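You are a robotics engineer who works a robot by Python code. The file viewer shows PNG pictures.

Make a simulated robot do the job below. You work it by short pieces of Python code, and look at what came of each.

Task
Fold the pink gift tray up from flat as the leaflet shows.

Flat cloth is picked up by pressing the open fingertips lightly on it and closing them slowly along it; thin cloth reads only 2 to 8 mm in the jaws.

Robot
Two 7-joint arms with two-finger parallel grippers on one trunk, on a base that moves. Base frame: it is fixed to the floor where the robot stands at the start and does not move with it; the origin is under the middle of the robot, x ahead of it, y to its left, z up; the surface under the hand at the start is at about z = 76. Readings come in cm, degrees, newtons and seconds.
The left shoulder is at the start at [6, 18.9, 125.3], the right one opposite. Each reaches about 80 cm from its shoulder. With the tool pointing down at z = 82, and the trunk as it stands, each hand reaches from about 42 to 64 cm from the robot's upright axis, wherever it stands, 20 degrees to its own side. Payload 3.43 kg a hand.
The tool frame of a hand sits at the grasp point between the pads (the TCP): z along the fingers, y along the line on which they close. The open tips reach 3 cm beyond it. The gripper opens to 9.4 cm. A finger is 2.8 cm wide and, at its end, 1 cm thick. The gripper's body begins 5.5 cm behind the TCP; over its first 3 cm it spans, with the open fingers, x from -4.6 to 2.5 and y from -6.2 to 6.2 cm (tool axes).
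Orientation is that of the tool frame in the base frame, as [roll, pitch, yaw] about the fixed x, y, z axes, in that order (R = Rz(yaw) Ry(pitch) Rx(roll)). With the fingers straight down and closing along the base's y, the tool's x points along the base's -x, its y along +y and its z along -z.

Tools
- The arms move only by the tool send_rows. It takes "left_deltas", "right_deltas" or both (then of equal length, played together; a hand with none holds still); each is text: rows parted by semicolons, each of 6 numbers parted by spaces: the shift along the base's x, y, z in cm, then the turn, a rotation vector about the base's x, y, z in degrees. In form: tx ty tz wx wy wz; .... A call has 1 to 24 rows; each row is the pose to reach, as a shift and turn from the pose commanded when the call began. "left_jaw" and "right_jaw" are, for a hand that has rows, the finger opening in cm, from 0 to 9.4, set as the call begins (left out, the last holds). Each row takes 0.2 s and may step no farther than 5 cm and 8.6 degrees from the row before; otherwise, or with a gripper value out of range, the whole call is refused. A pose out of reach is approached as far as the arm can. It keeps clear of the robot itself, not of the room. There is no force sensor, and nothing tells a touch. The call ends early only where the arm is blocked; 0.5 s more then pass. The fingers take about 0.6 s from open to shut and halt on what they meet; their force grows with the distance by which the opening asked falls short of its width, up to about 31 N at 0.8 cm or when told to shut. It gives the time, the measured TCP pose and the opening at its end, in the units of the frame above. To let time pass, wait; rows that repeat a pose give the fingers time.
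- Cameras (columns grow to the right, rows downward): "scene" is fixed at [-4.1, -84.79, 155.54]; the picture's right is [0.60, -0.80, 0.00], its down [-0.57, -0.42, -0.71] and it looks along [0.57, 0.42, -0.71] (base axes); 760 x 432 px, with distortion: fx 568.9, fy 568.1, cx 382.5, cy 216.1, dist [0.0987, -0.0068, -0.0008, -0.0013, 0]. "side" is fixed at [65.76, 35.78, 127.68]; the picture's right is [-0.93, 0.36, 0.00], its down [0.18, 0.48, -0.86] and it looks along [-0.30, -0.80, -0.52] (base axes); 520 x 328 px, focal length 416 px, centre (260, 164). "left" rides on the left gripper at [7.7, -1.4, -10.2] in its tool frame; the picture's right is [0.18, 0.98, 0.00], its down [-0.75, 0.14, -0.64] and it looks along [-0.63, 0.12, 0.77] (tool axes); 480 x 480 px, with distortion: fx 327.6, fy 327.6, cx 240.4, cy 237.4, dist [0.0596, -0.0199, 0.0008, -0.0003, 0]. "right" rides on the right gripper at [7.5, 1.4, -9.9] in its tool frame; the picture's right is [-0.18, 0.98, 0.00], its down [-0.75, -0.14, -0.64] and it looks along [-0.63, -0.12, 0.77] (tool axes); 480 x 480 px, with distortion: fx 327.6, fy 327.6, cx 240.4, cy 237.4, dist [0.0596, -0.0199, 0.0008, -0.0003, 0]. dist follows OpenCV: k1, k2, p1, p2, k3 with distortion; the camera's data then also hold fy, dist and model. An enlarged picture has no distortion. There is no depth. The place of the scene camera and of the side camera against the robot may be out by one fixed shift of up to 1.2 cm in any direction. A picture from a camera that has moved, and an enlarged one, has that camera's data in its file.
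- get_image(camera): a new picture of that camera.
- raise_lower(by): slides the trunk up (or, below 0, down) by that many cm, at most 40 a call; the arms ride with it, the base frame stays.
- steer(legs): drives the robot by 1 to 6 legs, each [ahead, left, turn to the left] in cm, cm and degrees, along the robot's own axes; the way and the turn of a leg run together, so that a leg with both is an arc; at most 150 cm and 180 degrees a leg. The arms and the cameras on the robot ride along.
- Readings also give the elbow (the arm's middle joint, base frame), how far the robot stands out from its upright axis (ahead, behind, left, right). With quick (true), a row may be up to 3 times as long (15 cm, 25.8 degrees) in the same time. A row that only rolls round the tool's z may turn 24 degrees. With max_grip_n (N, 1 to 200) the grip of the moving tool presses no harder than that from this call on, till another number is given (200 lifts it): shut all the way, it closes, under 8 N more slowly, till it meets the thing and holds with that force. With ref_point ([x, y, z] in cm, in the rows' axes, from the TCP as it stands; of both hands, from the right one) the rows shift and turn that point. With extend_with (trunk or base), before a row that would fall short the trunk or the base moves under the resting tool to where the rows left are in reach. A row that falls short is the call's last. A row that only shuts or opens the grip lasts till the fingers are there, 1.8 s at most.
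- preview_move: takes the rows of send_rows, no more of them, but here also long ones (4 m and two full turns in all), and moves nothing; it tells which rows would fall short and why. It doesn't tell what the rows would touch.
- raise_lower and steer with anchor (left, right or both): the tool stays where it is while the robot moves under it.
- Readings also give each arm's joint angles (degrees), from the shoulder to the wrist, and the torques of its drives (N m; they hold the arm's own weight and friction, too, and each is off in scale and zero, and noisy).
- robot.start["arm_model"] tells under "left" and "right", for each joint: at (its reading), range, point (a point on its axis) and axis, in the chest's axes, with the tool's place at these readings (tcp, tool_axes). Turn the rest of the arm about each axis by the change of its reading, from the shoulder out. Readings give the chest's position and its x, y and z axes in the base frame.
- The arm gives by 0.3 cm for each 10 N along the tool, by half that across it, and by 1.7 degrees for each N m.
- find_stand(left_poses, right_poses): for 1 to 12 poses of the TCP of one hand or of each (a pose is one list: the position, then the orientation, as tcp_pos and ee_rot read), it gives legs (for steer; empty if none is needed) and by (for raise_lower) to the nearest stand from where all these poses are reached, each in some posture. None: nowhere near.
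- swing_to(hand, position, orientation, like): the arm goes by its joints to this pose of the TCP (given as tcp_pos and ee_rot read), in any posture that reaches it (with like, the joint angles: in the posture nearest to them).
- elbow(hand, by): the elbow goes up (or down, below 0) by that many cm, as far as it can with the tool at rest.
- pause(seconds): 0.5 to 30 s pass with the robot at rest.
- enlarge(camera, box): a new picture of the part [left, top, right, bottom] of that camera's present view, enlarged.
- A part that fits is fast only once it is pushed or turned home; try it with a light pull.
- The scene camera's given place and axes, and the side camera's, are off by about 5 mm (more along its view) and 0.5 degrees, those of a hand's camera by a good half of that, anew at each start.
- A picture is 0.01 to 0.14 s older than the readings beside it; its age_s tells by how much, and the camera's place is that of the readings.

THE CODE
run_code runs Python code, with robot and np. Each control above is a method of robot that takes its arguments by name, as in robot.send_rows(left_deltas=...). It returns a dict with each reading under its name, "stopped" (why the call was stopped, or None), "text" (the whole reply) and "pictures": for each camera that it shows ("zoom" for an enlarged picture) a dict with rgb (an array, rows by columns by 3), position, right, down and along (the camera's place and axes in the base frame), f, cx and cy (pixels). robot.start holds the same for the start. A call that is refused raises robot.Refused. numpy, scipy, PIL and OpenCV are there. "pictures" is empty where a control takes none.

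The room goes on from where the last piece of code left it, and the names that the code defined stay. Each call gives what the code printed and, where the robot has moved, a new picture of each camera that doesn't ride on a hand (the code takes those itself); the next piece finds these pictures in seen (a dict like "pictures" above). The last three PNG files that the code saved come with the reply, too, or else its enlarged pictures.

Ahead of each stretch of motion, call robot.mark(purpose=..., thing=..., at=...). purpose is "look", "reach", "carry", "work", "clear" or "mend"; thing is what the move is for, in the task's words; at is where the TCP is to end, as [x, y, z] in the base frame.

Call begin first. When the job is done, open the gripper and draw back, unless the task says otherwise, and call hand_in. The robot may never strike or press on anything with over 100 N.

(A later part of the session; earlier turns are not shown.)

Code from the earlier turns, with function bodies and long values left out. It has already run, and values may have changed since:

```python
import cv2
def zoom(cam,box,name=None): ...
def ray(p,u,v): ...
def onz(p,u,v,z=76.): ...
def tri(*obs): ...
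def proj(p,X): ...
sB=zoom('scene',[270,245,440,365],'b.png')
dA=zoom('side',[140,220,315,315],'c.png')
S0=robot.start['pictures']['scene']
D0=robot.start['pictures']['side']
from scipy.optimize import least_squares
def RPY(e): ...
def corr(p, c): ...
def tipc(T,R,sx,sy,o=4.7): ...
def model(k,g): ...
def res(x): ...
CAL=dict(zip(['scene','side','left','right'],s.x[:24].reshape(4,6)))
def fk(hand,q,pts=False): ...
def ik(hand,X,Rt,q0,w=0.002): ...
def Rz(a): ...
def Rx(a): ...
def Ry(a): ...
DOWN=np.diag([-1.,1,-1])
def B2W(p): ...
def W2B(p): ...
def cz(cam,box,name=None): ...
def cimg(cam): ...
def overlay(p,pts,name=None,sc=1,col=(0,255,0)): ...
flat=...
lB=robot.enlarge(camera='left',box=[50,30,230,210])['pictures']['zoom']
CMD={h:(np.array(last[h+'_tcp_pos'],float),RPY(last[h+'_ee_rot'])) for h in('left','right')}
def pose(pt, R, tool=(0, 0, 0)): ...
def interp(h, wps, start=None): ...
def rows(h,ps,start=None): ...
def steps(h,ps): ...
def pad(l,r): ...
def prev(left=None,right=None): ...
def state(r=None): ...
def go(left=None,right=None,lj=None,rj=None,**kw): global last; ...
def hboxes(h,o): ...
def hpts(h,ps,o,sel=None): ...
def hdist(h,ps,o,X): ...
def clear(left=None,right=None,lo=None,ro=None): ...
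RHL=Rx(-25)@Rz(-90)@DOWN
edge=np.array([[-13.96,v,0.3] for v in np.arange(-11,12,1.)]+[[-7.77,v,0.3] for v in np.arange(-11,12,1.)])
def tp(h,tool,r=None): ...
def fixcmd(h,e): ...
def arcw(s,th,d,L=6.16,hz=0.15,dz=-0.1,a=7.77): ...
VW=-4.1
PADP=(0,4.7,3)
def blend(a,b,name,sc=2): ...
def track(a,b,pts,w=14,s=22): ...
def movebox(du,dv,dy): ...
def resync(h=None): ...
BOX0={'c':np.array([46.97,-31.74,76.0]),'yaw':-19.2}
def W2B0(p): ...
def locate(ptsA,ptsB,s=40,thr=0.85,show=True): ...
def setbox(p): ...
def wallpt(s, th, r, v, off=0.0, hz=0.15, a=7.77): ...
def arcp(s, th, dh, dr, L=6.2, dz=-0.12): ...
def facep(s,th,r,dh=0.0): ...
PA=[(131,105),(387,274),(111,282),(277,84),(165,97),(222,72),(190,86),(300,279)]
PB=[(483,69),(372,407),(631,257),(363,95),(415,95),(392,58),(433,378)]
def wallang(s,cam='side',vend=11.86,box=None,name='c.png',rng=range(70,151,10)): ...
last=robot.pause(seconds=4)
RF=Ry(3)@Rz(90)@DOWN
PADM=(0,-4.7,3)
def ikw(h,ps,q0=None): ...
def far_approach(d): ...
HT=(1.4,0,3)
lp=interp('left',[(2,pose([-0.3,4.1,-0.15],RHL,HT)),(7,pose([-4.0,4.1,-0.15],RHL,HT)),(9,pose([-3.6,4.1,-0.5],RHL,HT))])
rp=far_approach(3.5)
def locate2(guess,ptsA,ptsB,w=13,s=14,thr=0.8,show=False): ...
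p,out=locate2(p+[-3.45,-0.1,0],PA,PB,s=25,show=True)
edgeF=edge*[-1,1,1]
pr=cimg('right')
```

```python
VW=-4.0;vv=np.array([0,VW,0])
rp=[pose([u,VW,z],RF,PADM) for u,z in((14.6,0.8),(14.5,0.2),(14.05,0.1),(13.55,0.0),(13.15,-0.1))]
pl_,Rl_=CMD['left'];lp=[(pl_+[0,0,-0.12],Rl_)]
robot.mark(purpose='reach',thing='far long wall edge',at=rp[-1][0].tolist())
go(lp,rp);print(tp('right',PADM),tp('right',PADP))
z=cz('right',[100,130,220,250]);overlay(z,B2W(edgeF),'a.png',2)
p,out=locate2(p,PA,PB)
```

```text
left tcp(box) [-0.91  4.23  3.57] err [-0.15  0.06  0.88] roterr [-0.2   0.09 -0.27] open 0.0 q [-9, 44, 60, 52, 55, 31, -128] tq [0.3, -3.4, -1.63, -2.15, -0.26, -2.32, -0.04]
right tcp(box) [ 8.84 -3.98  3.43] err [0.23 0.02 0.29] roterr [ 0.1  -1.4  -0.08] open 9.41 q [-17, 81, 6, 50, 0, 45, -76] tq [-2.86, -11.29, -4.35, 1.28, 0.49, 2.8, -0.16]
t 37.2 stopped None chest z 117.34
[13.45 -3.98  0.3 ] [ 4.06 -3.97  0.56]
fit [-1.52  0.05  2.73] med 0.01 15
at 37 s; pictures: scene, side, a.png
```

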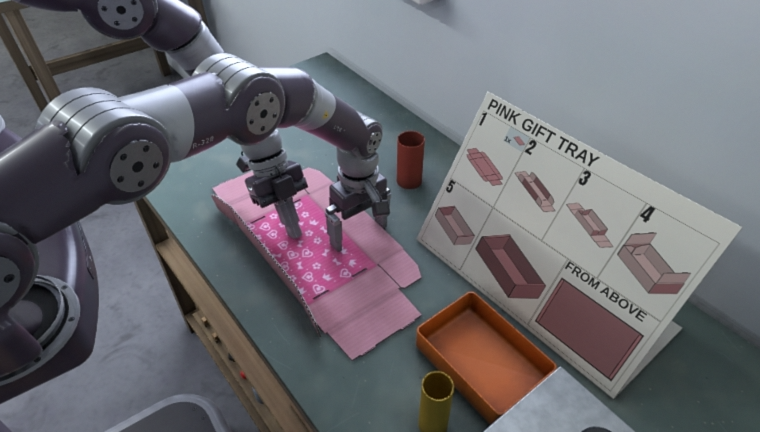

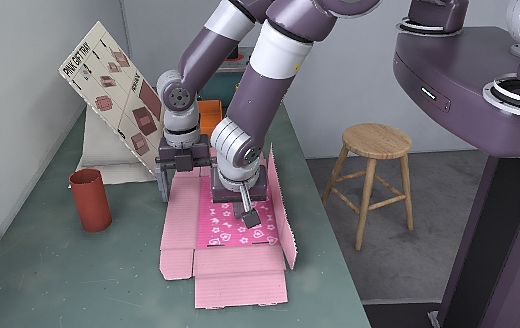

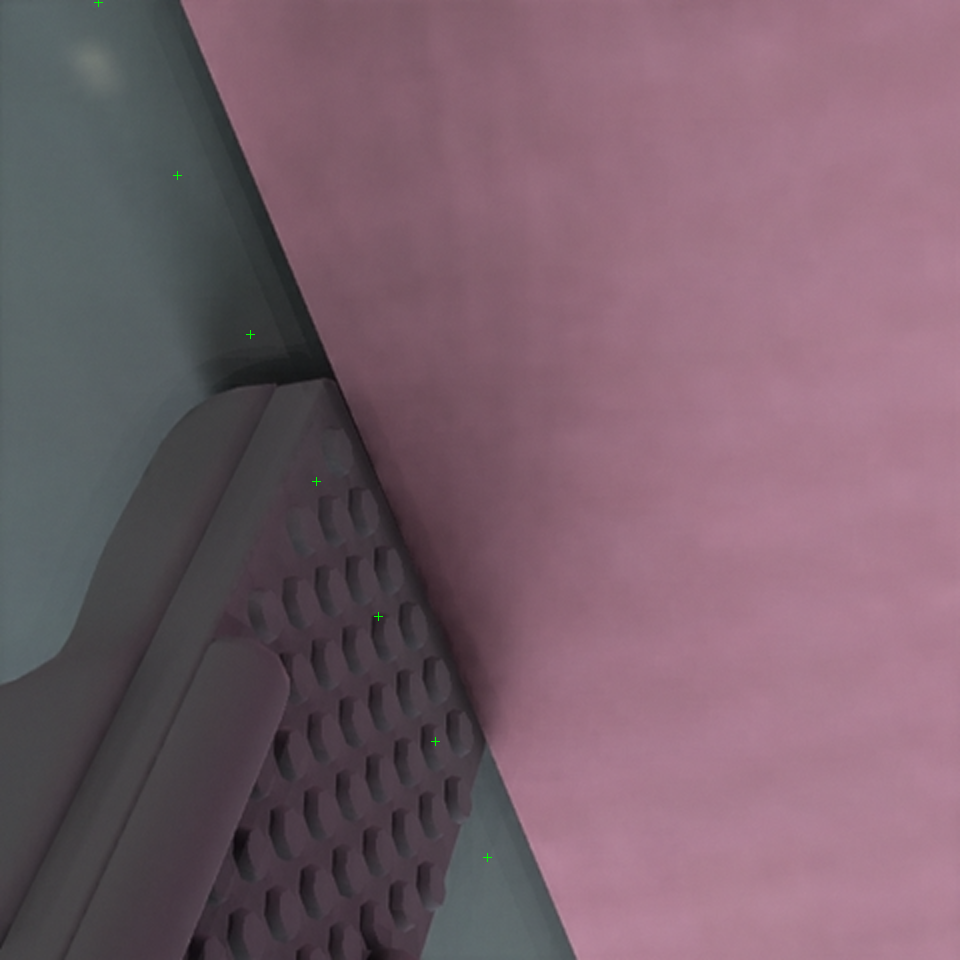

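```python
setbox(p);print(tp('right',PADM),W2B(CMD['right'][0]+CMD['right'][1]@np.array(PADM)))
AE=7.5
rp=[pose(arcw(1,t,0,L=6.19,dz=-0.1,a=AE)+vv+[du,0,dz],RF,PADM) for t,du,dz in((7,-.32,-.4),(14,-.32,-.38),(22,-.3,-.36),(30,-.28,-.35))]
robot.mark(purpose='work',thing='far long wall of the tray: lift its edge',at=rp[-1][0].tolist())
go(right=rp);print(tp('right',PADM))
z=cz('right',[100,130,220,250]);overlay(z,B2W(edgeF),'a.png',2)
PA=[(387,274),(111,282),(277,84),(165,97),(222,72),(190,86),(300,279)];PB=[(372,407),(631,257),(363,95),(415,95),(392,58),(433,378)]
p,out=locate2(p,PA,PB);setbox(p);wallang(1,name='b.png',rng=range(0,51,10));
```

```text
[13.67 -3.83  0.3 ] [13.36 -3.86 -0.1 ]
left tcp(box) [-0.81  4.18  3.57] err [-0.16  0.06  0.88] roterr [-0.2  -0.18 -0.24] open 0.0 q [-9, 44, 60, 52, 55, 31, -128] tq [0.43, -3.65, -1.11, -1.17, -0.44, -1.79, -0.02]
right tcp(box) [ 7.91 -4.02  5.99] err [-0.18 -0.02 -0.06] roterr [-0.   -0.1  -0.03] open 9.41 q [-17, 74, 8, 55, 1, 45, -76] tq [-0.65, -14.78, -10.13, -4.27, 0.02, 0.17, -0.08]
t 38.5 stopped None chest z 117.29
[12.45 -4.02  2.76]
fit [-1.56  0.05  2.54] med 0.013 13
at 39 s; pictures: scene, side, a.png, b.png
```

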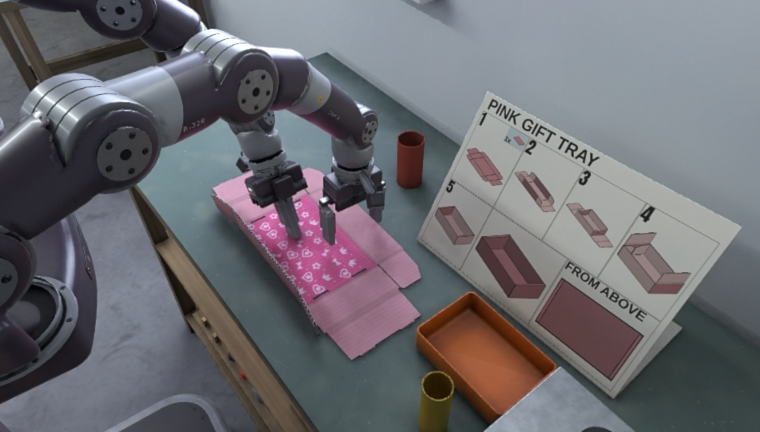

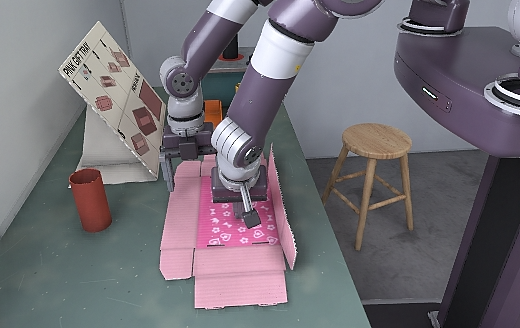

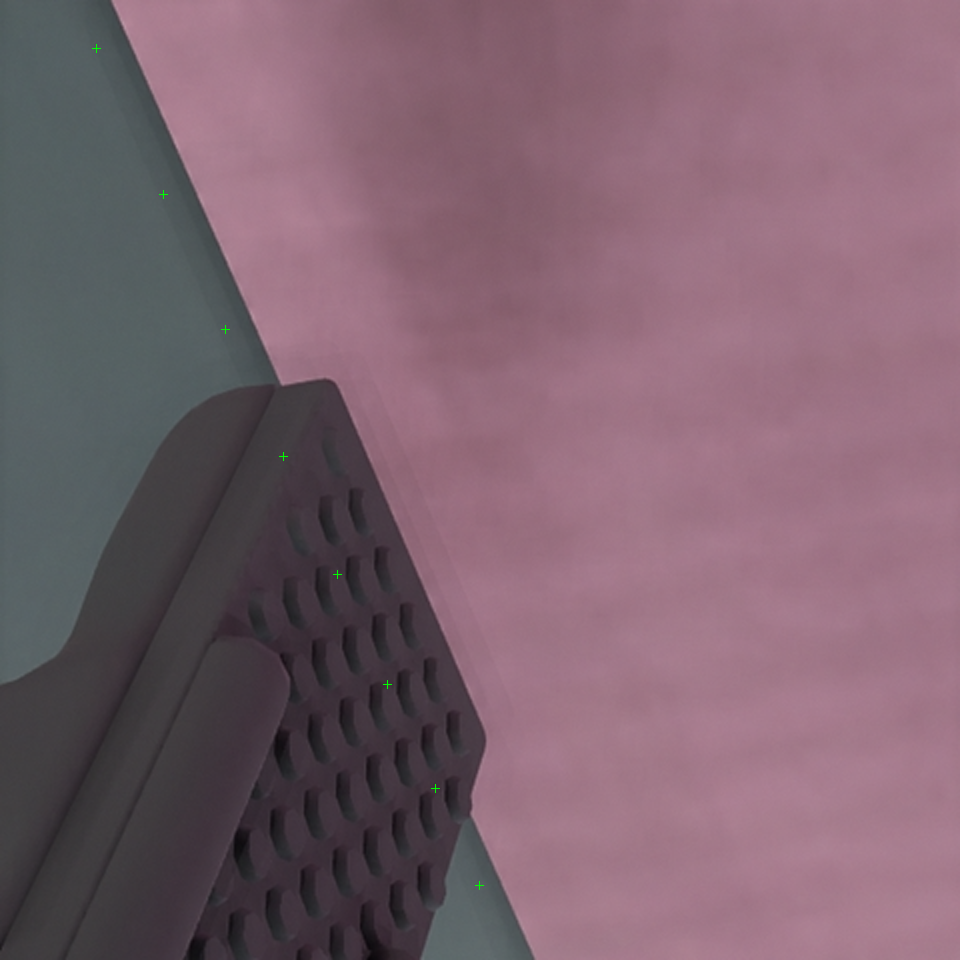

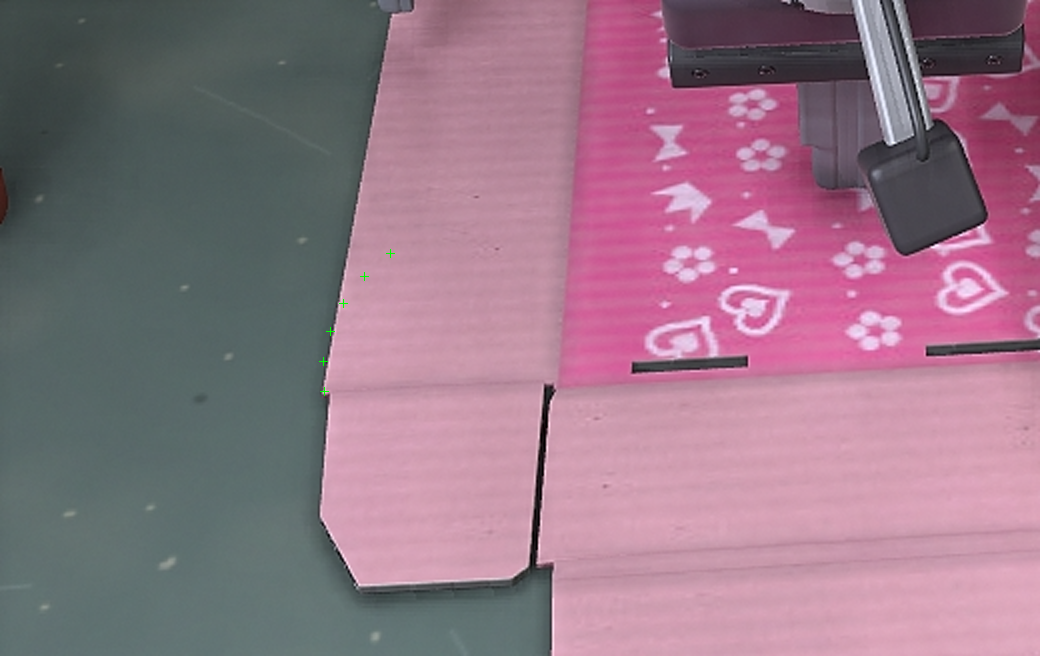

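```python
rp=[pose([u,VW,z],RF,PADM) for u,z in((13.7,2.2),(14.45,1.0),(14.5,0.0),(14.3,-0.35),(13.8,-0.42),(13.36,-0.47))]
robot.mark(purpose='mend',thing='far long wall: take its edge again, lower, after it slipped off',at=rp[-1][0].tolist())
go(right=rp);print(tp('right',PADM),tp('right',PADP))
z=cz('right',[100,130,220,250]);overlay(z,B2W(edgeF),'a.png',2)
p,out=locate2(p,PA,PB)
```

```text
left tcp(box) [-0.78  4.18  3.57] err [-0.15  0.06  0.88] roterr [-0.1  -0.09 -0.18] open 0.0 q [-9, 44, 60, 52, 55, 31, -128] tq [0.92, -4.11, -0.78, -1.35, -0.43, -2.01, -0.02]
right tcp(box) [ 9.3  -4.    3.18] err [ 0.48 -0.    0.41] roterr [ 0.1  -1.4   0.06] open 9.41 q [-17, 81, 6, 49, 1, 45, -76] tq [-3.76, -8.79, -3.01, 1.45, 0.66, 2.22, -0.1]
t 40.0 stopped None chest z 117.35
[13.92 -3.99  0.05] [ 4.52 -4.    0.31]
fit [-1.55  0.05  2.56] med 0.007 13
at 40 s; pictures: scene, side, a.png
```

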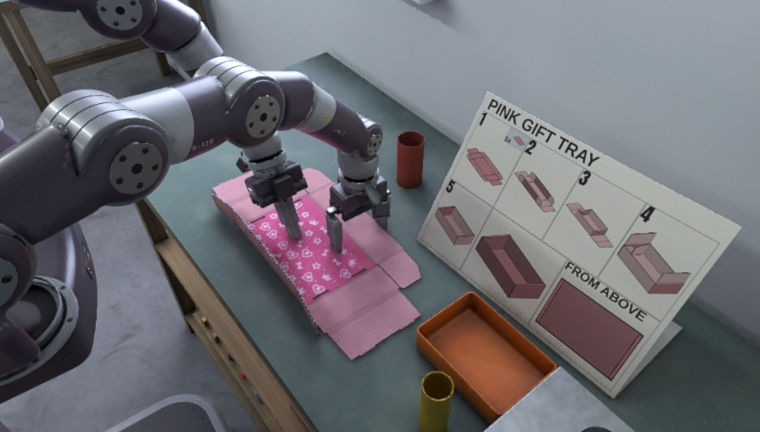

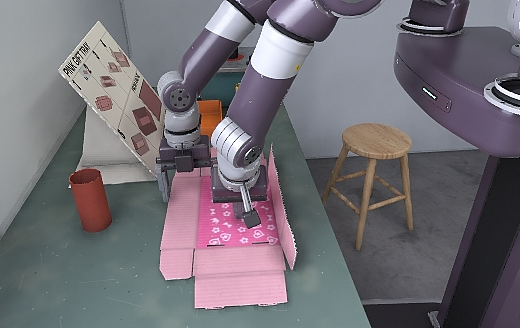

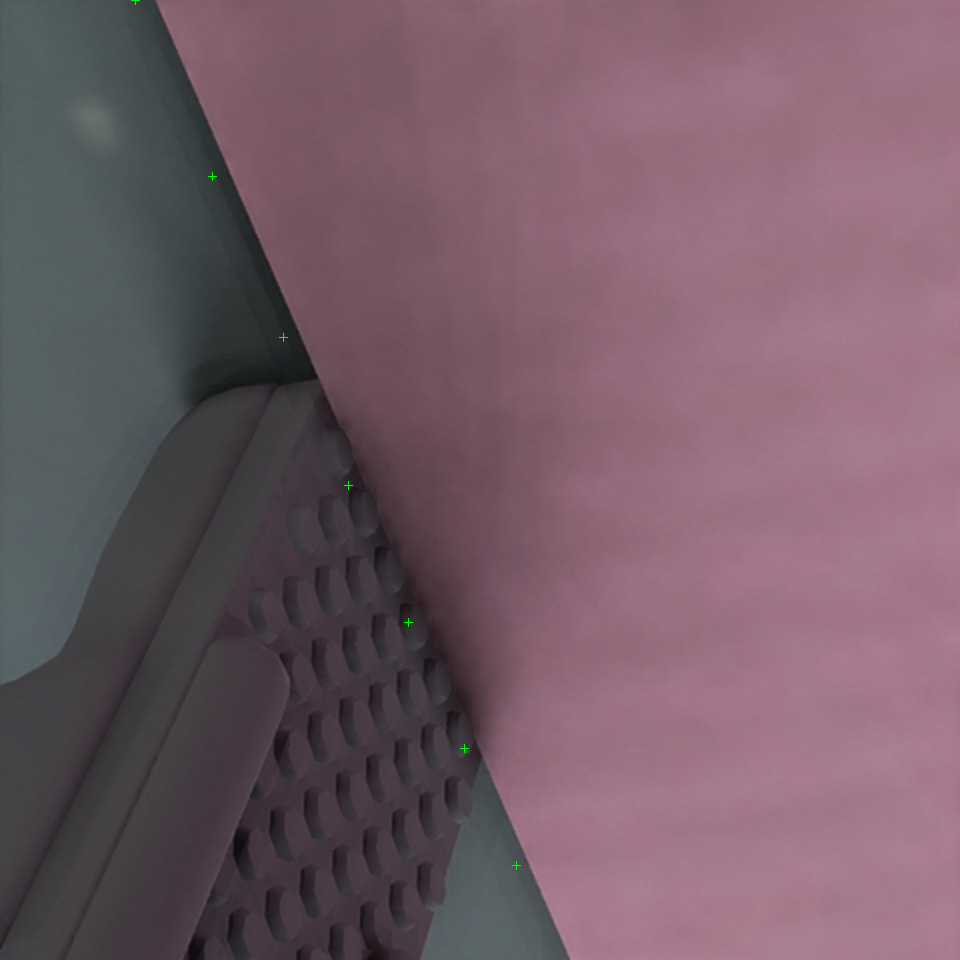

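```python
AE=7.7
rp=[pose(arcw(1,t,0,L=6.19,dz=-0.1,a=AE)+vv+[du,0,dz],RF,PADM) for t,du,dz in((2.5,-.56,-.5),(8,-.56,-.48),(15,-.55,-.45),(22,-.52,-.42),(30,-.5,-.4))]
robot.mark(purpose='work',thing='far long wall of the tray: lift its edge',at=rp[-1][0].tolist())
go(right=rp);print(tp('right',PADM))
z=cz('right',[100,130,220,250]);overlay(z,B2W(edgeF),'a.png',2)
p,out=locate2(p,PA,PB);setbox(p);wallang(1,name='b.png',rng=range(0,51,10));print(tp('right',PADM))
```

```text
left tcp(box) [-0.8   4.2   3.57] err [-0.18  0.07  0.88] roterr [-0.1  -0.   -0.22] open 0.0 q [-9, 44, 60, 52, 55, 31, -128] tq [0.68, -4.51, -1.38, -1.76, -0.27, -2.09, -0.08]
right tcp(box) [ 8.34 -4.08  6.22] err [ 0.26 -0.08  0.22] roterr [ 0.1  -1.3   0.06] open 9.41 q [-17, 73, 9, 56, 1, 43, -76] tq [-2.92, -11.07, -4.72, 1.0, 0.54, 2.65, -0.18]
t 41.5 stopped None chest z 117.38
[12.95 -4.07  3.08]
fit [-1.64  0.06  2.26] med 0.012 13
[13.05 -4.02  3.08]
at 41 s; pictures: scene, side, a.png, b.png
```

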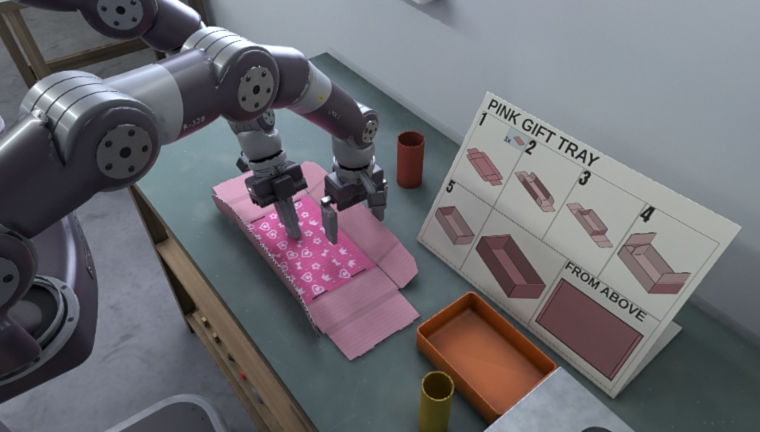

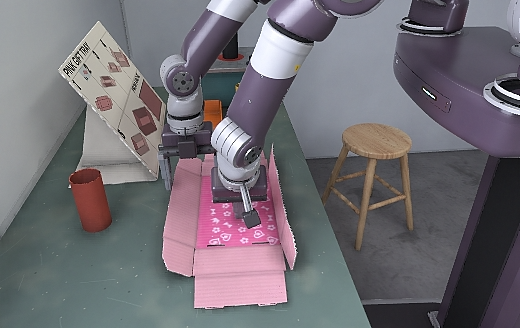

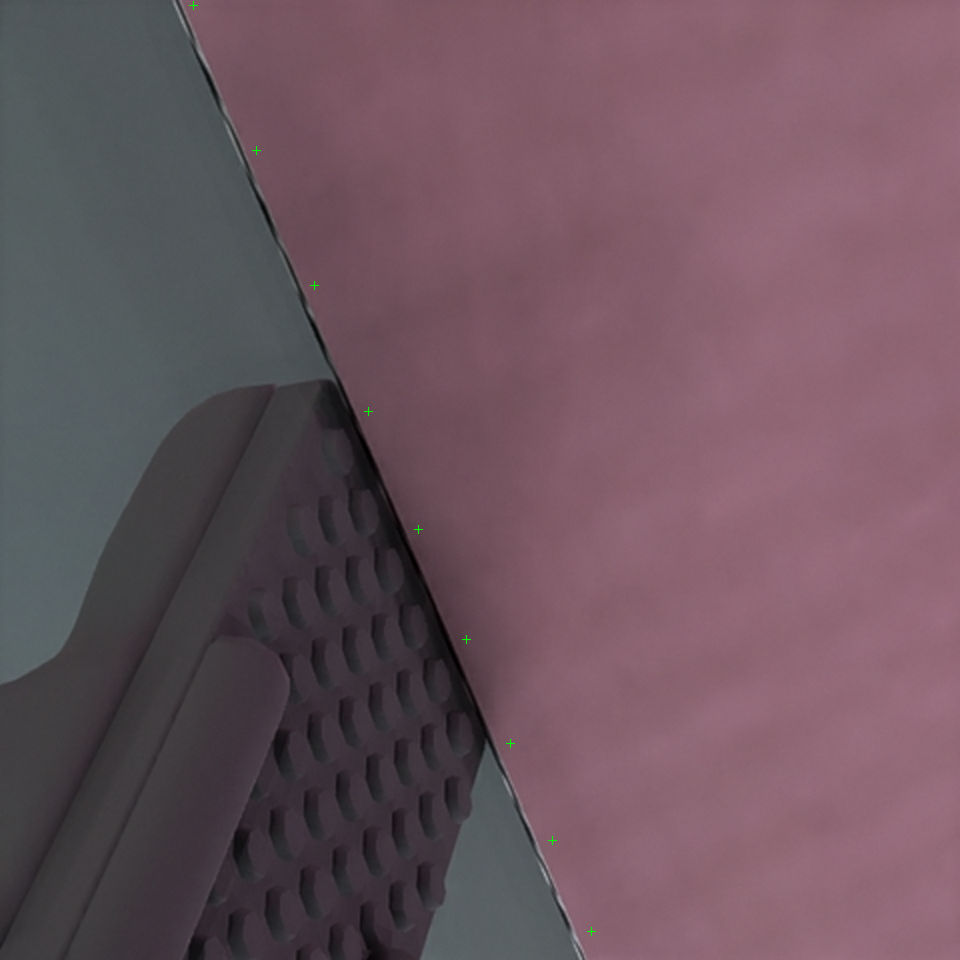

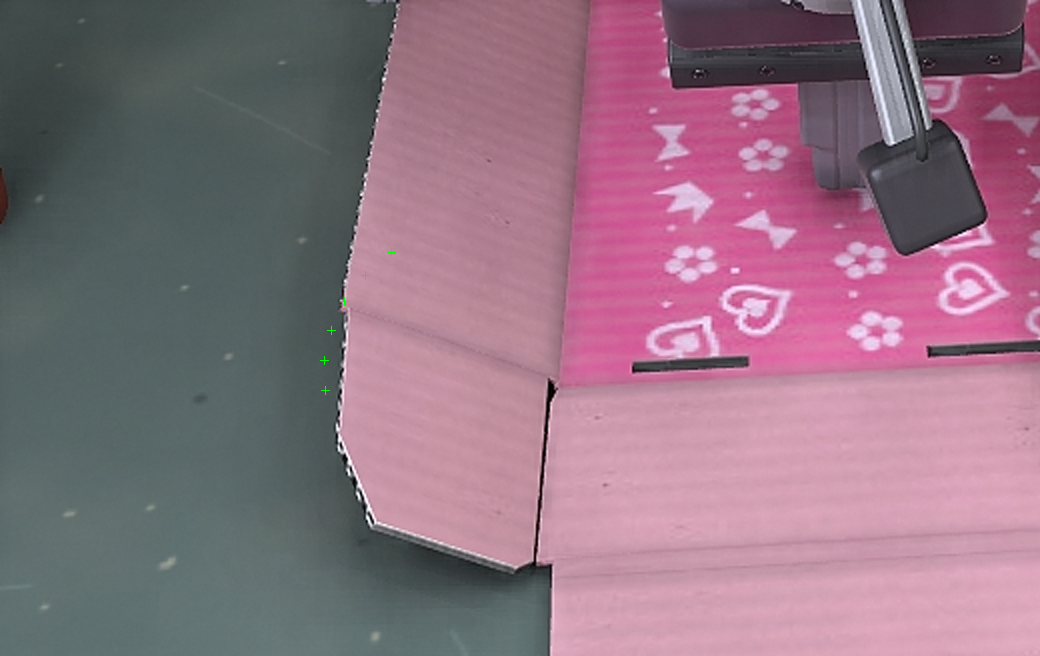

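```python
rp=[pose(arcw(1,t,dr,L=6.19,dz=-0.12,a=7.72)+vv+[-dh,0,0],RF,PADM) for t,dh,dr in((37,.1,.58),(47,.08,.62),(58,.08,.66),(70,.1,.7),(82,.1,.72),(94,.12,.75),(106,.15,.8),(117,.15,.85),(126,.15,.88))]
robot.mark(purpose='work',thing='far long wall of the tray: fold it up and past upright',at=rp[-1][0].tolist())
print(clear(None,rp));go(right=rp);print(tp('right',PADM))
p,out=locate2(p,PA,PB);setbox(p);wallang(1,name='b.png',rng=range(90,151,10),box=[170,190,250,290]);print(tp('right',PADM))
pr=cimg('right');overlay(pr,B2W([wallpt(1,t,6.19,-8,.15) for t in range(100,151,5)]),'c.png',2);
```

```text
[2.69 2.85 3.03 3.22 3.34 3.32 3.18 2.99 2.85]
left tcp(box) [-0.75  4.18  3.57] err [-0.19  0.08  0.88] roterr [-0.1  -0.09 -0.28] open 0.0 q [-9, 44, 60, 52, 55, 31, -128] tq [0.53, -4.33, -1.0, -0.74, -0.31, -1.87, 0.02]
right tcp(box) [ 0.06 -3.86  7.84] err [0.05 0.14 0.08] roterr [-0.1  -0.6  -0.26] open 9.41 q [-20, 55, 20, 79, 2, 28, -73] tq [-0.96, -11.42, -6.45, -0.9, 0.14, 1.02, -0.1]
t 43.6 stopped None chest z 117.3
[ 4.63 -3.89  4.65]
fit [-1.64  0.06  2.26] med 0.011 11
[ 4.63 -3.89  4.65]
at 44 s; pictures: scene, side, b.png, c.png
```

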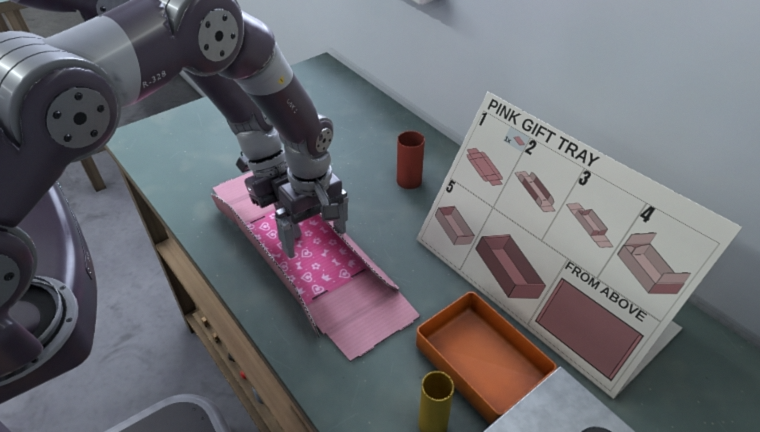

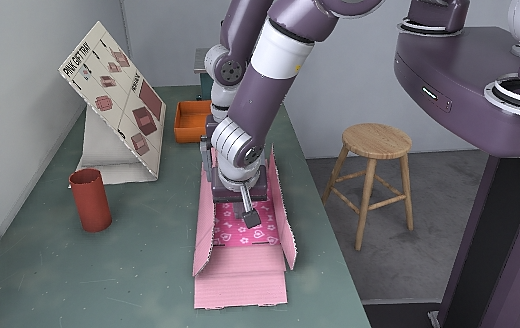

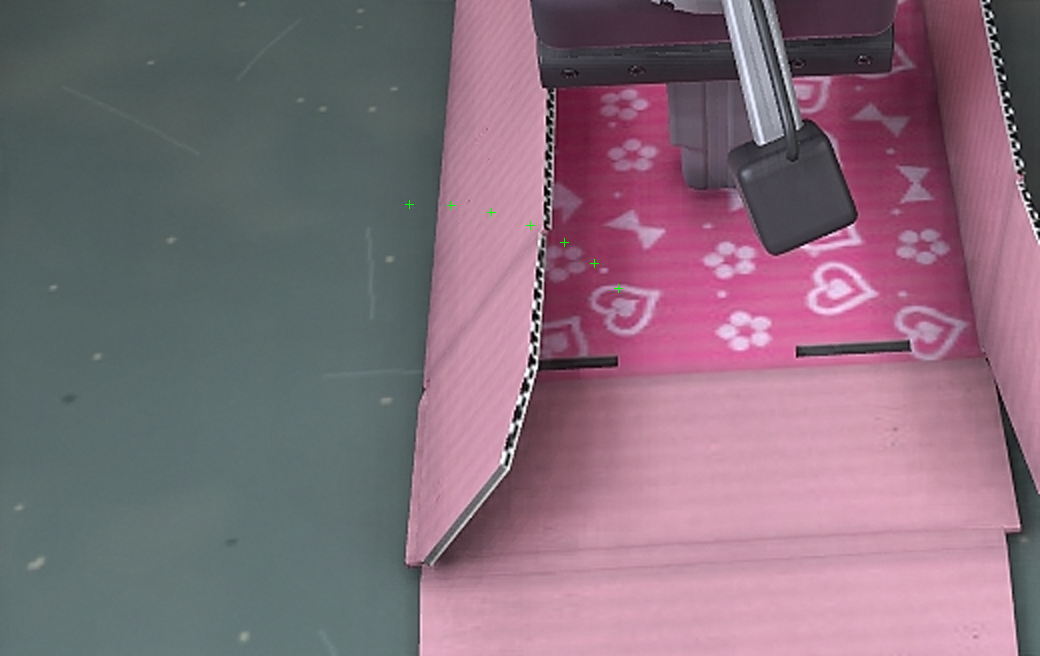

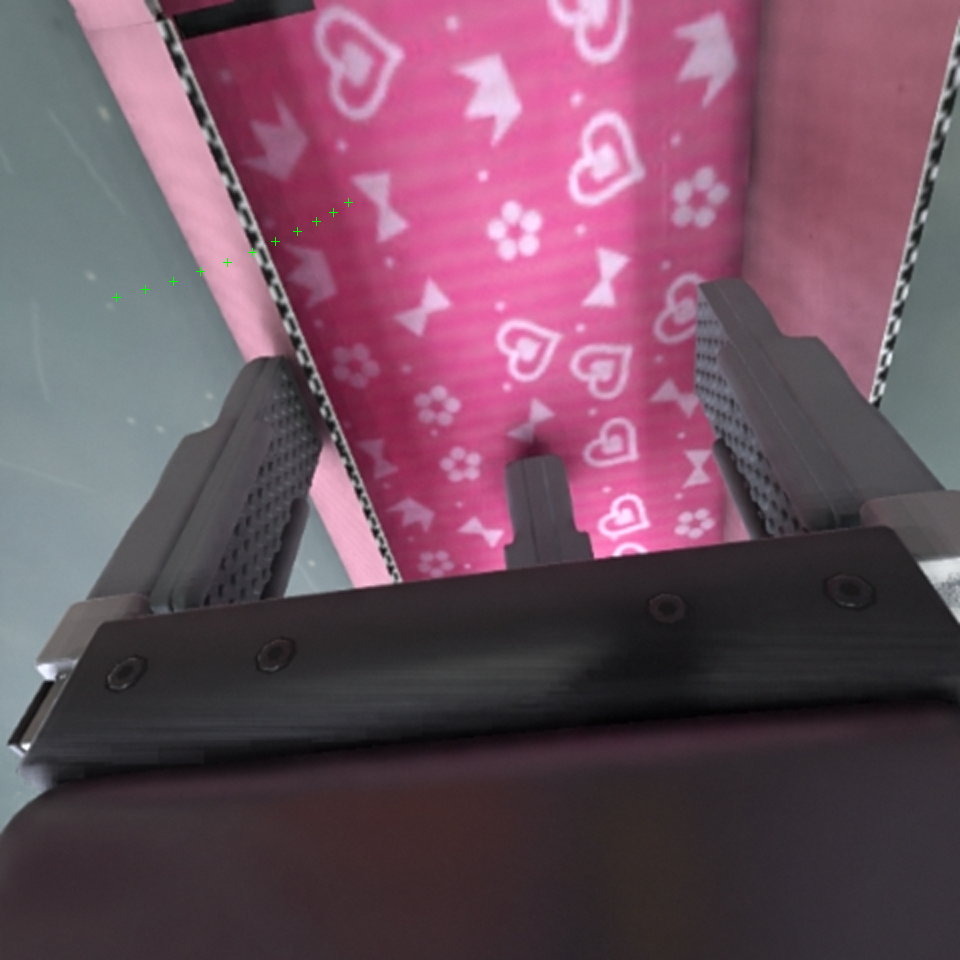

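```python
rp=[pose(facep(1,t,r,dh),RF,PADM) for t,r,dh in((134,5.35,.15),(143,5.35,.15),(149,5.35,.15))]
robot.mark(purpose='work',thing='far long wall: crease it nearly flat and hold so that it stays upright',at=rp[-1][0].tolist())
go(right=rp);print(tp('right',PADM))
wallang(1,name='b.png',rng=range(120,161,10),box=[170,190,250,290])
pr=cimg('right');overlay(pr,B2W([wallpt(1,t,6.19,-8,.15) for t in range(130,161,5)]),'c.png',2);
```

```text
left tcp(box) [-0.75  4.18  3.57] err [-0.19  0.08  0.88] roterr [-0.1  -0.18 -0.24] open 0.0 q [-9, 45, 60, 52, 55, 31, -128] tq [0.35, -4.13, -0.79, -0.82, -0.37, -1.83, 0.0]
right tcp(box) [-1.23 -3.76  6.78] err [0.17 0.24 0.46] roterr [ 0.1  -1.5  -0.26] open 9.41 q [-20, 54, 22, 81, 1, 24, -72] tq [-2.0, -7.15, -2.28, 2.39, 0.17, 1.73, -0.08]
t 44.5 stopped None chest z 117.32
[ 3.39 -3.77  3.66]
at 45 s; pictures: scene, side, b.png, c.png
```

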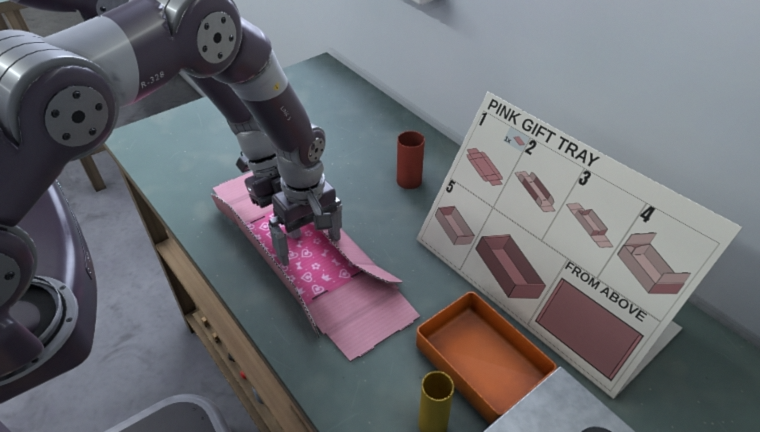

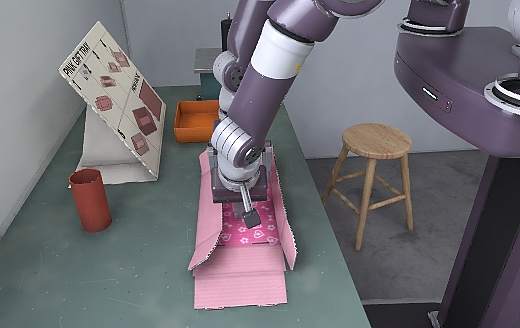

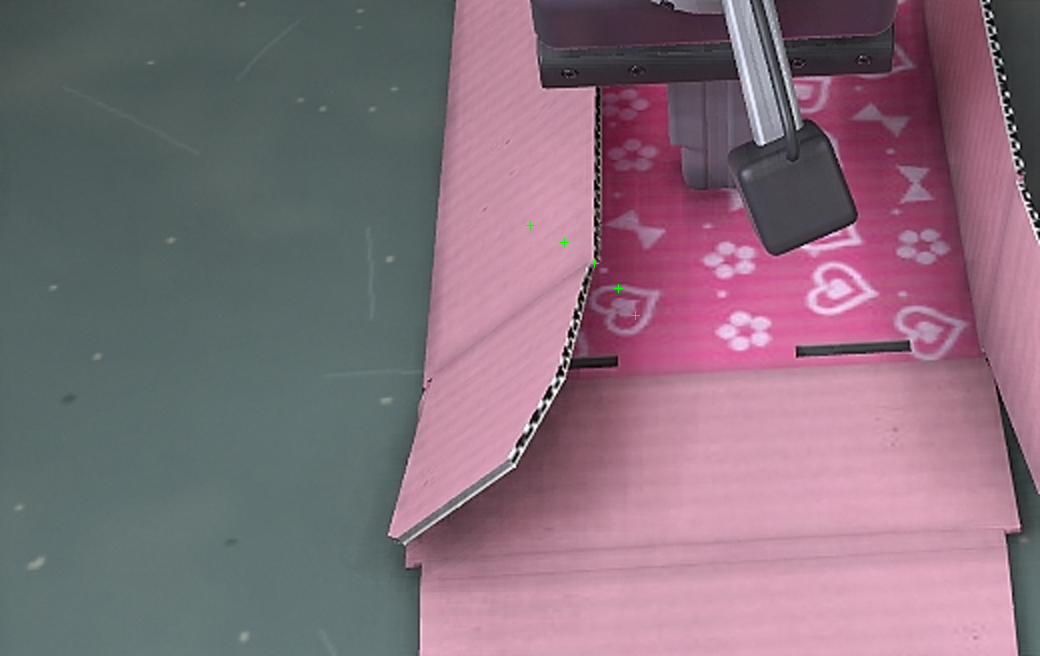

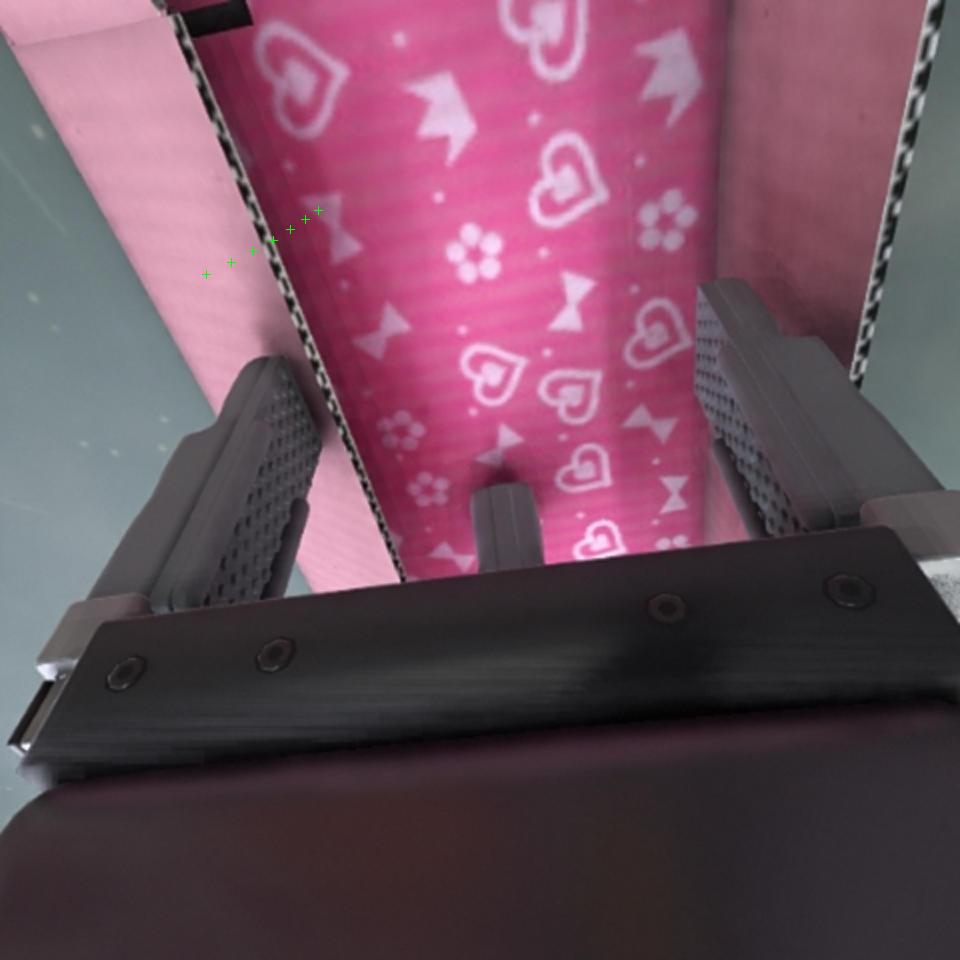

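```python
last=robot.pause(seconds=9);state()
wallang(1,name='a.png',rng=range(120,161,10),box=[170,190,250,290])
rp=[pose(facep(1,t,r,dh),RF,PADM) for t,r,dh in((135,5.4,0),(115,5.4,0),(95,5.4,0),(77,5.4,0))]+[pose([10.0,-5.0,5.0],RF,PADM)]
robot.mark(purpose='clear',thing='far long wall: ease off',at=rp[-1][0].tolist())
go(right=rp);print('R pad',tp('right',PADM))
p,out=locate2(p,PA,PB);setbox(p)
z3=cz('side',[180,190,310,290]);overlay(z3,B2W([wallpt(s,t,6.19,11.8,.15) for t in range(70,101,10) for s in(-1,1)]),'b.png',2)
pr=cimg('right');overlay(pr,B2W([wallpt(1,t,6.19,-8,.15) for t in range(70,101,5)]),'c.png',2);
```

```text
left tcp(box) [-0.75  4.17  3.57] err [-0.19  0.07  0.88] roterr [-0.2  -0.09 -0.18] open 0.0 q [-9, 45, 60, 52, 55, 31, -128] tq [0.11, -4.12, -1.1, -1.36, -0.34, -1.82, -0.06]
right tcp(box) [-1.29 -3.81  6.73] err [0.11 0.19 0.41] roterr [-0.   -1.1  -0.16] open 9.41 q [-20, 55, 22, 80, 2, 25, -73] tq [-1.22, -8.53, -4.15, 0.88, 0.14, 1.44, -0.09]
t 54.2 stopped None chest z 117.3
left tcp(box) [-0.75  4.17  3.57] err [-0.19  0.07  0.88] roterr [-0.1  -0.09 -0.18] open 0.0 q [-9, 44, 60, 52, 55, 31, -128] tq [-0.06, -3.77, -1.17, -1.41, -0.28, -1.76, -0.12]
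right tcp(box) [ 5.13 -5.02  8.44] err [-0.34 -0.02  0.2 ] roterr [-0.1   0.1  -0.16] open 9.41 q [-17, 63, 14, 67, 1, 39, -76] tq [-0.73, -14.72, -9.26, -3.49, -0.08, 0.02, -0.06]
t 55.5 stopped None chest z 117.31
R pad [ 9.66 -5.04  5.19]
fit [-1.65  0.06  2.22] med 0.004 13
at 56 s; pictures: scene, side, a.png, b.png, c.png
```

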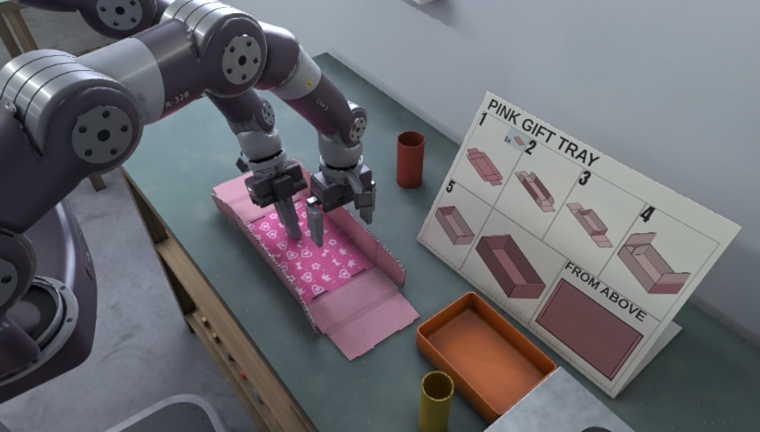

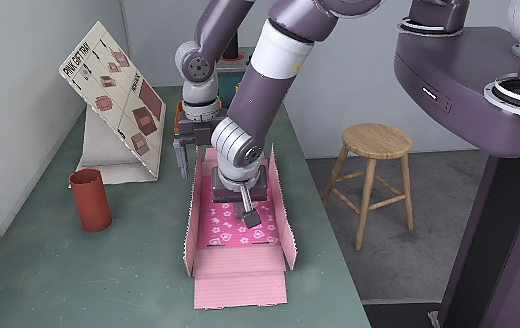

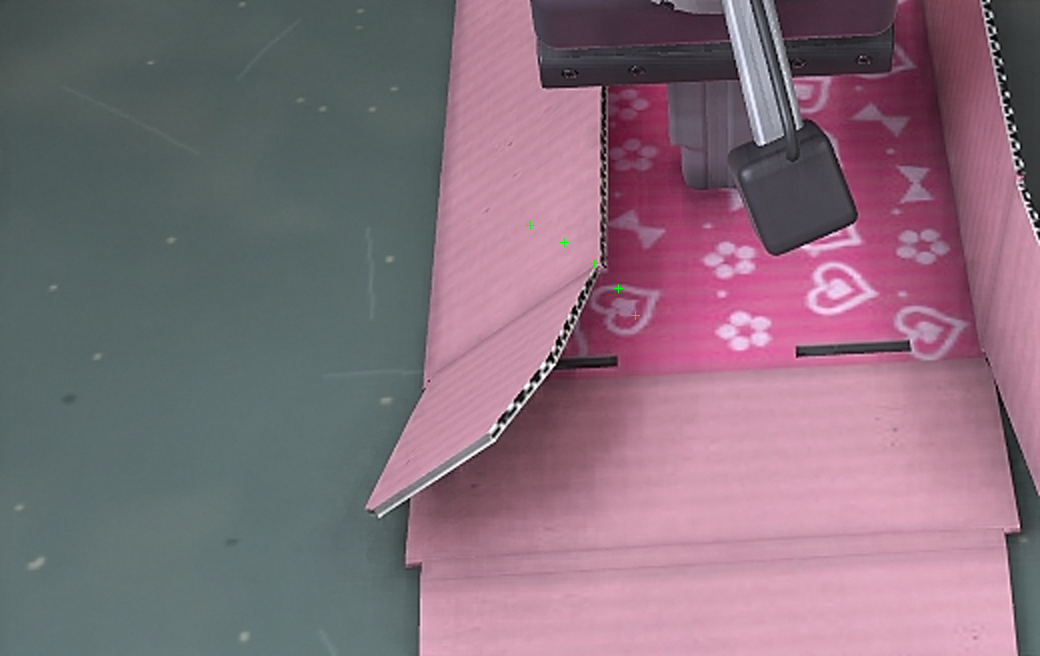

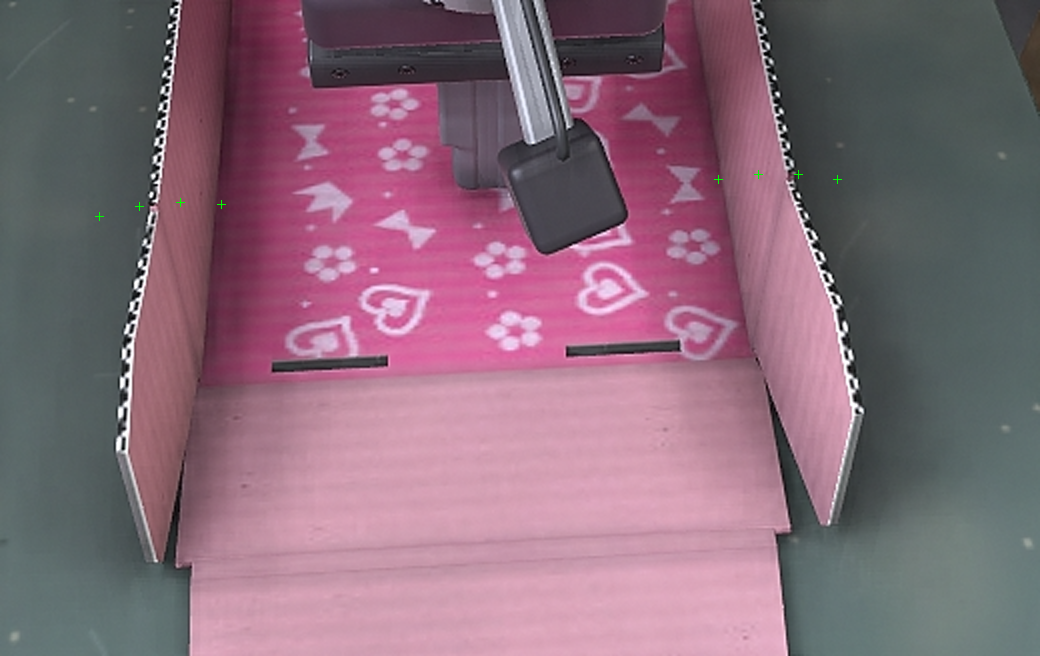

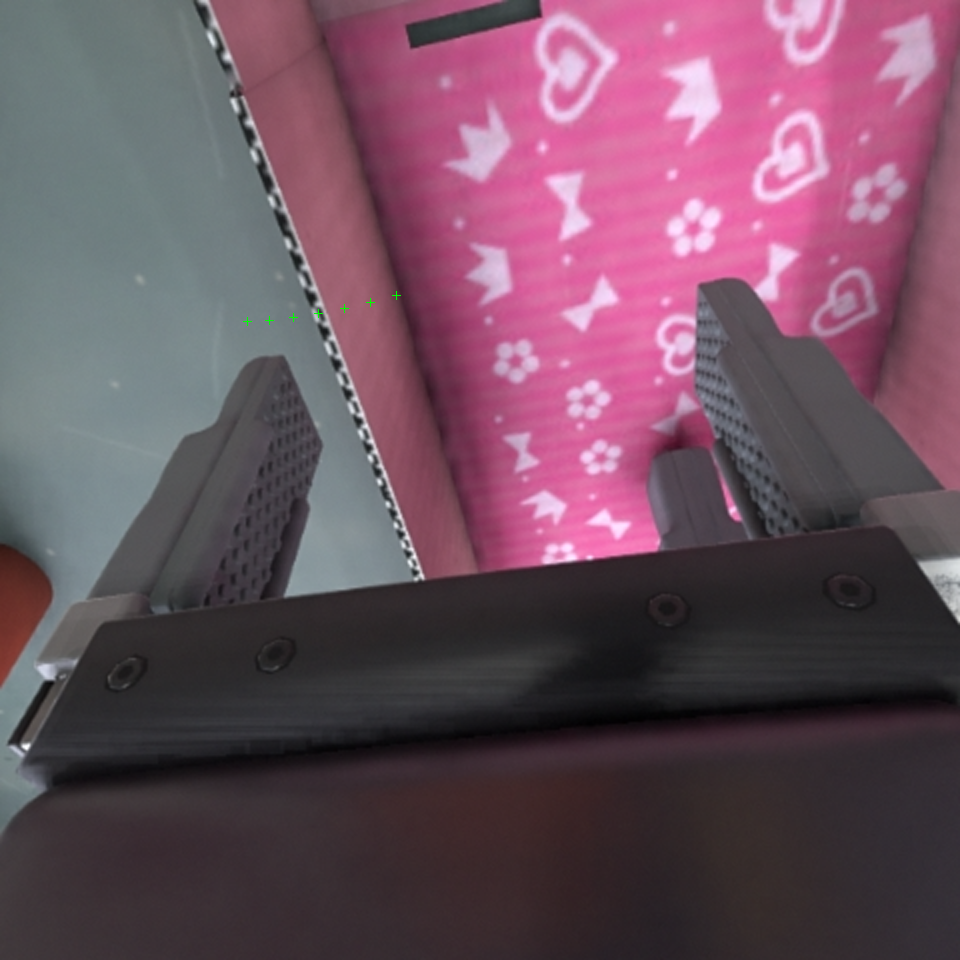

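```python
lBc=corr(lB,CAL['left'])
for n,(u,v) in dict(wall=(557,140),eartop=(557,154),cham=(238,111),tiptop=(75,168),tipbot=(106,416),bot=(133,443),rootbot=(547,521),endc=(146,456),strip0=(146,481),strip1=(113,476),floor=(531,537),s1=(553,650),s2=(577,652),s3=(571,803),s4=(548,800)).items():
    print(n,W2B0(onz(lBc,u/2-.25,v/2-.25,76.3))[:2])
sBc=corr(sB,CAL['scene'])
for n,(u,v) in dict(flapN=(372,407),flapF=(631,257),tabN0=(408,394),tabN1=(459,363),tabF0=(560,305),tabF1=(605,278),floor=(215,213)).items(): print(n,W2B0(onz(sBc,u,v,76.3))[:2])
RV=Rz(90)@DOWN;KF=(-1.4,-4.7,3);KN=(-1.4,4.7,3)
ZE=0.95
rp=interp('right',[(2,pose([10.5,-9.0,3.4],Ry(2)@RV,KF)),(5,pose([10.5,-16.2,ZE],RV,KF))])
rp+=[pose([u,v,ZE],RV,KF) for u,v in((8.6,-16.4),(6.7,-16.1),(5.1,-15.0),(4.3,-13.2),(4.1,-11.2),(4.1,-9.7),(4.1,-9.4))]
prev(right=rp)
```

```text
wall [-14.08 -11.63]
eartop [-13.89 -11.62]
cham [-13.57 -16.26]
tiptop [-12.32 -18.73]
tipbot [ -8.57 -18.77]
bot [ -8.2  -18.39]
rootbot [ -8.16 -11.64]
endc [ -8.01 -18.2 ]
strip0 [ -7.58 -18.26]
strip1 [ -7.56 -18.79]
floor [ -7.82 -11.9 ]
s1 [ -5.79 -11.48]
s2 [ -5.83 -11.06]
s3 [ -2.69 -11.07]
s4 [ -2.67 -11.5 ]
flapN [ -7.1  -25.28]
flapF [  6.98 -25.34]
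tabN0 [ -5.46 -25.62]
tabN1 [ -2.74 -25.57]
tabF0 [  2.74 -25.62]
tabF1 [  5.3  -25.59]
floor [ -7.7  -12.31]
R steps (np.float64(2.91), np.float64(0.67)) 12
every row is in reach
at 56 s; pictures: scene, side
```

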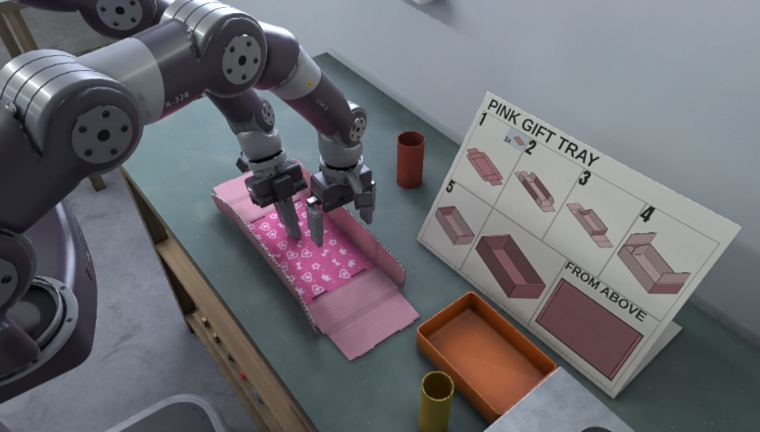

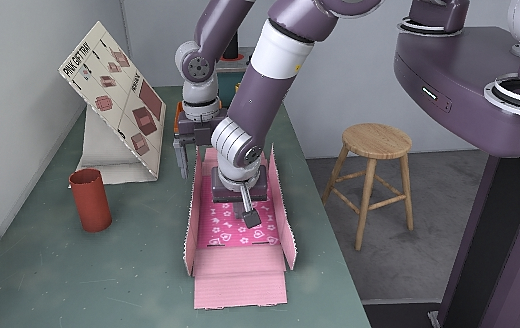

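```python
robot.mark(purpose='reach',thing='far right ear',at=rp[4][0].tolist())
go(right=rp[:5])
robot.mark(purpose='work',thing='far right ear: fold it in',at=rp[-1][0].tolist())
go(right=rp[5:]);print(tp('right',KF))
def earpt(su,sv,th,ph,r,h,off=0.0):
    # ear of long wall su (angle th) at end sv, folded by ph: r along the ear, h up from the wall's crease
    t=np.radians(th);f=np.radians(ph);up=np.array([su*np.cos(t),0,np.sin(t)]);inw=np.array([-su*np.sin(t),0,np.cos(t)])
    return np.array([su*7.77,sv*11.65,0.15])+h*up+r*(np.cos(f)*np.array([0,sv,0])+np.sin(f)*inw)
pr=cimg('right');overlay(pr,B2W([earpt(1,-1,84,f,4.6,5.75) for f in range(90,151,10)]+[wallpt(1,t,6.19,-11.65) for t in(70,80,90)]),'c.png',2)
z=cz('scene',[270,215,430,345],'a.png')
```

```text
left tcp(box) [-0.74  4.16  3.57] err [-0.18  0.06  0.88] roterr [ 0.   -0.27  0.  ] open 0.0 q [-9, 44, 60, 52, 55, 31, -128] tq [-0.47, -3.28, -0.67, -1.43, -0.2, -1.72, -0.06]
right tcp(box) [  5.59 -17.71   3.92] err [-0.21 -0.11 -0.03] roterr [ 0.4  -0.1  -0.12] open 9.41 q [-2, 66, 18, 67, 0, 29, -91] tq [-0.88, -14.16, -8.89, -2.92, -0.05, -0.03, -0.07]
t 57.0 stopped None chest z 117.33
left tcp(box) [-0.74  4.16  3.57] err [-0.18  0.06  0.88] roterr [-0.1  -0.18 -0.24] open 0.0 q [-9, 45, 60, 52, 55, 31, -128] tq [0.23, -4.12, -0.63, -1.36, -0.29, -1.72, -0.08]
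right tcp(box) [ -0.98 -10.7    4.  ] err [-0.38  0.1   0.05] roterr [ 0.2  -0.2  -0.12] open 9.4 q [-11, 56, 26, 81, 0, 18, -81] tq [-0.69, -12.79, -8.38, -2.45, 0.03, -0.04, -0.12]
t 59.1 stopped None chest z 117.32
[ 3.73 -9.3   1.02]
at 59 s; pictures: scene, side, c.png, a.png
```

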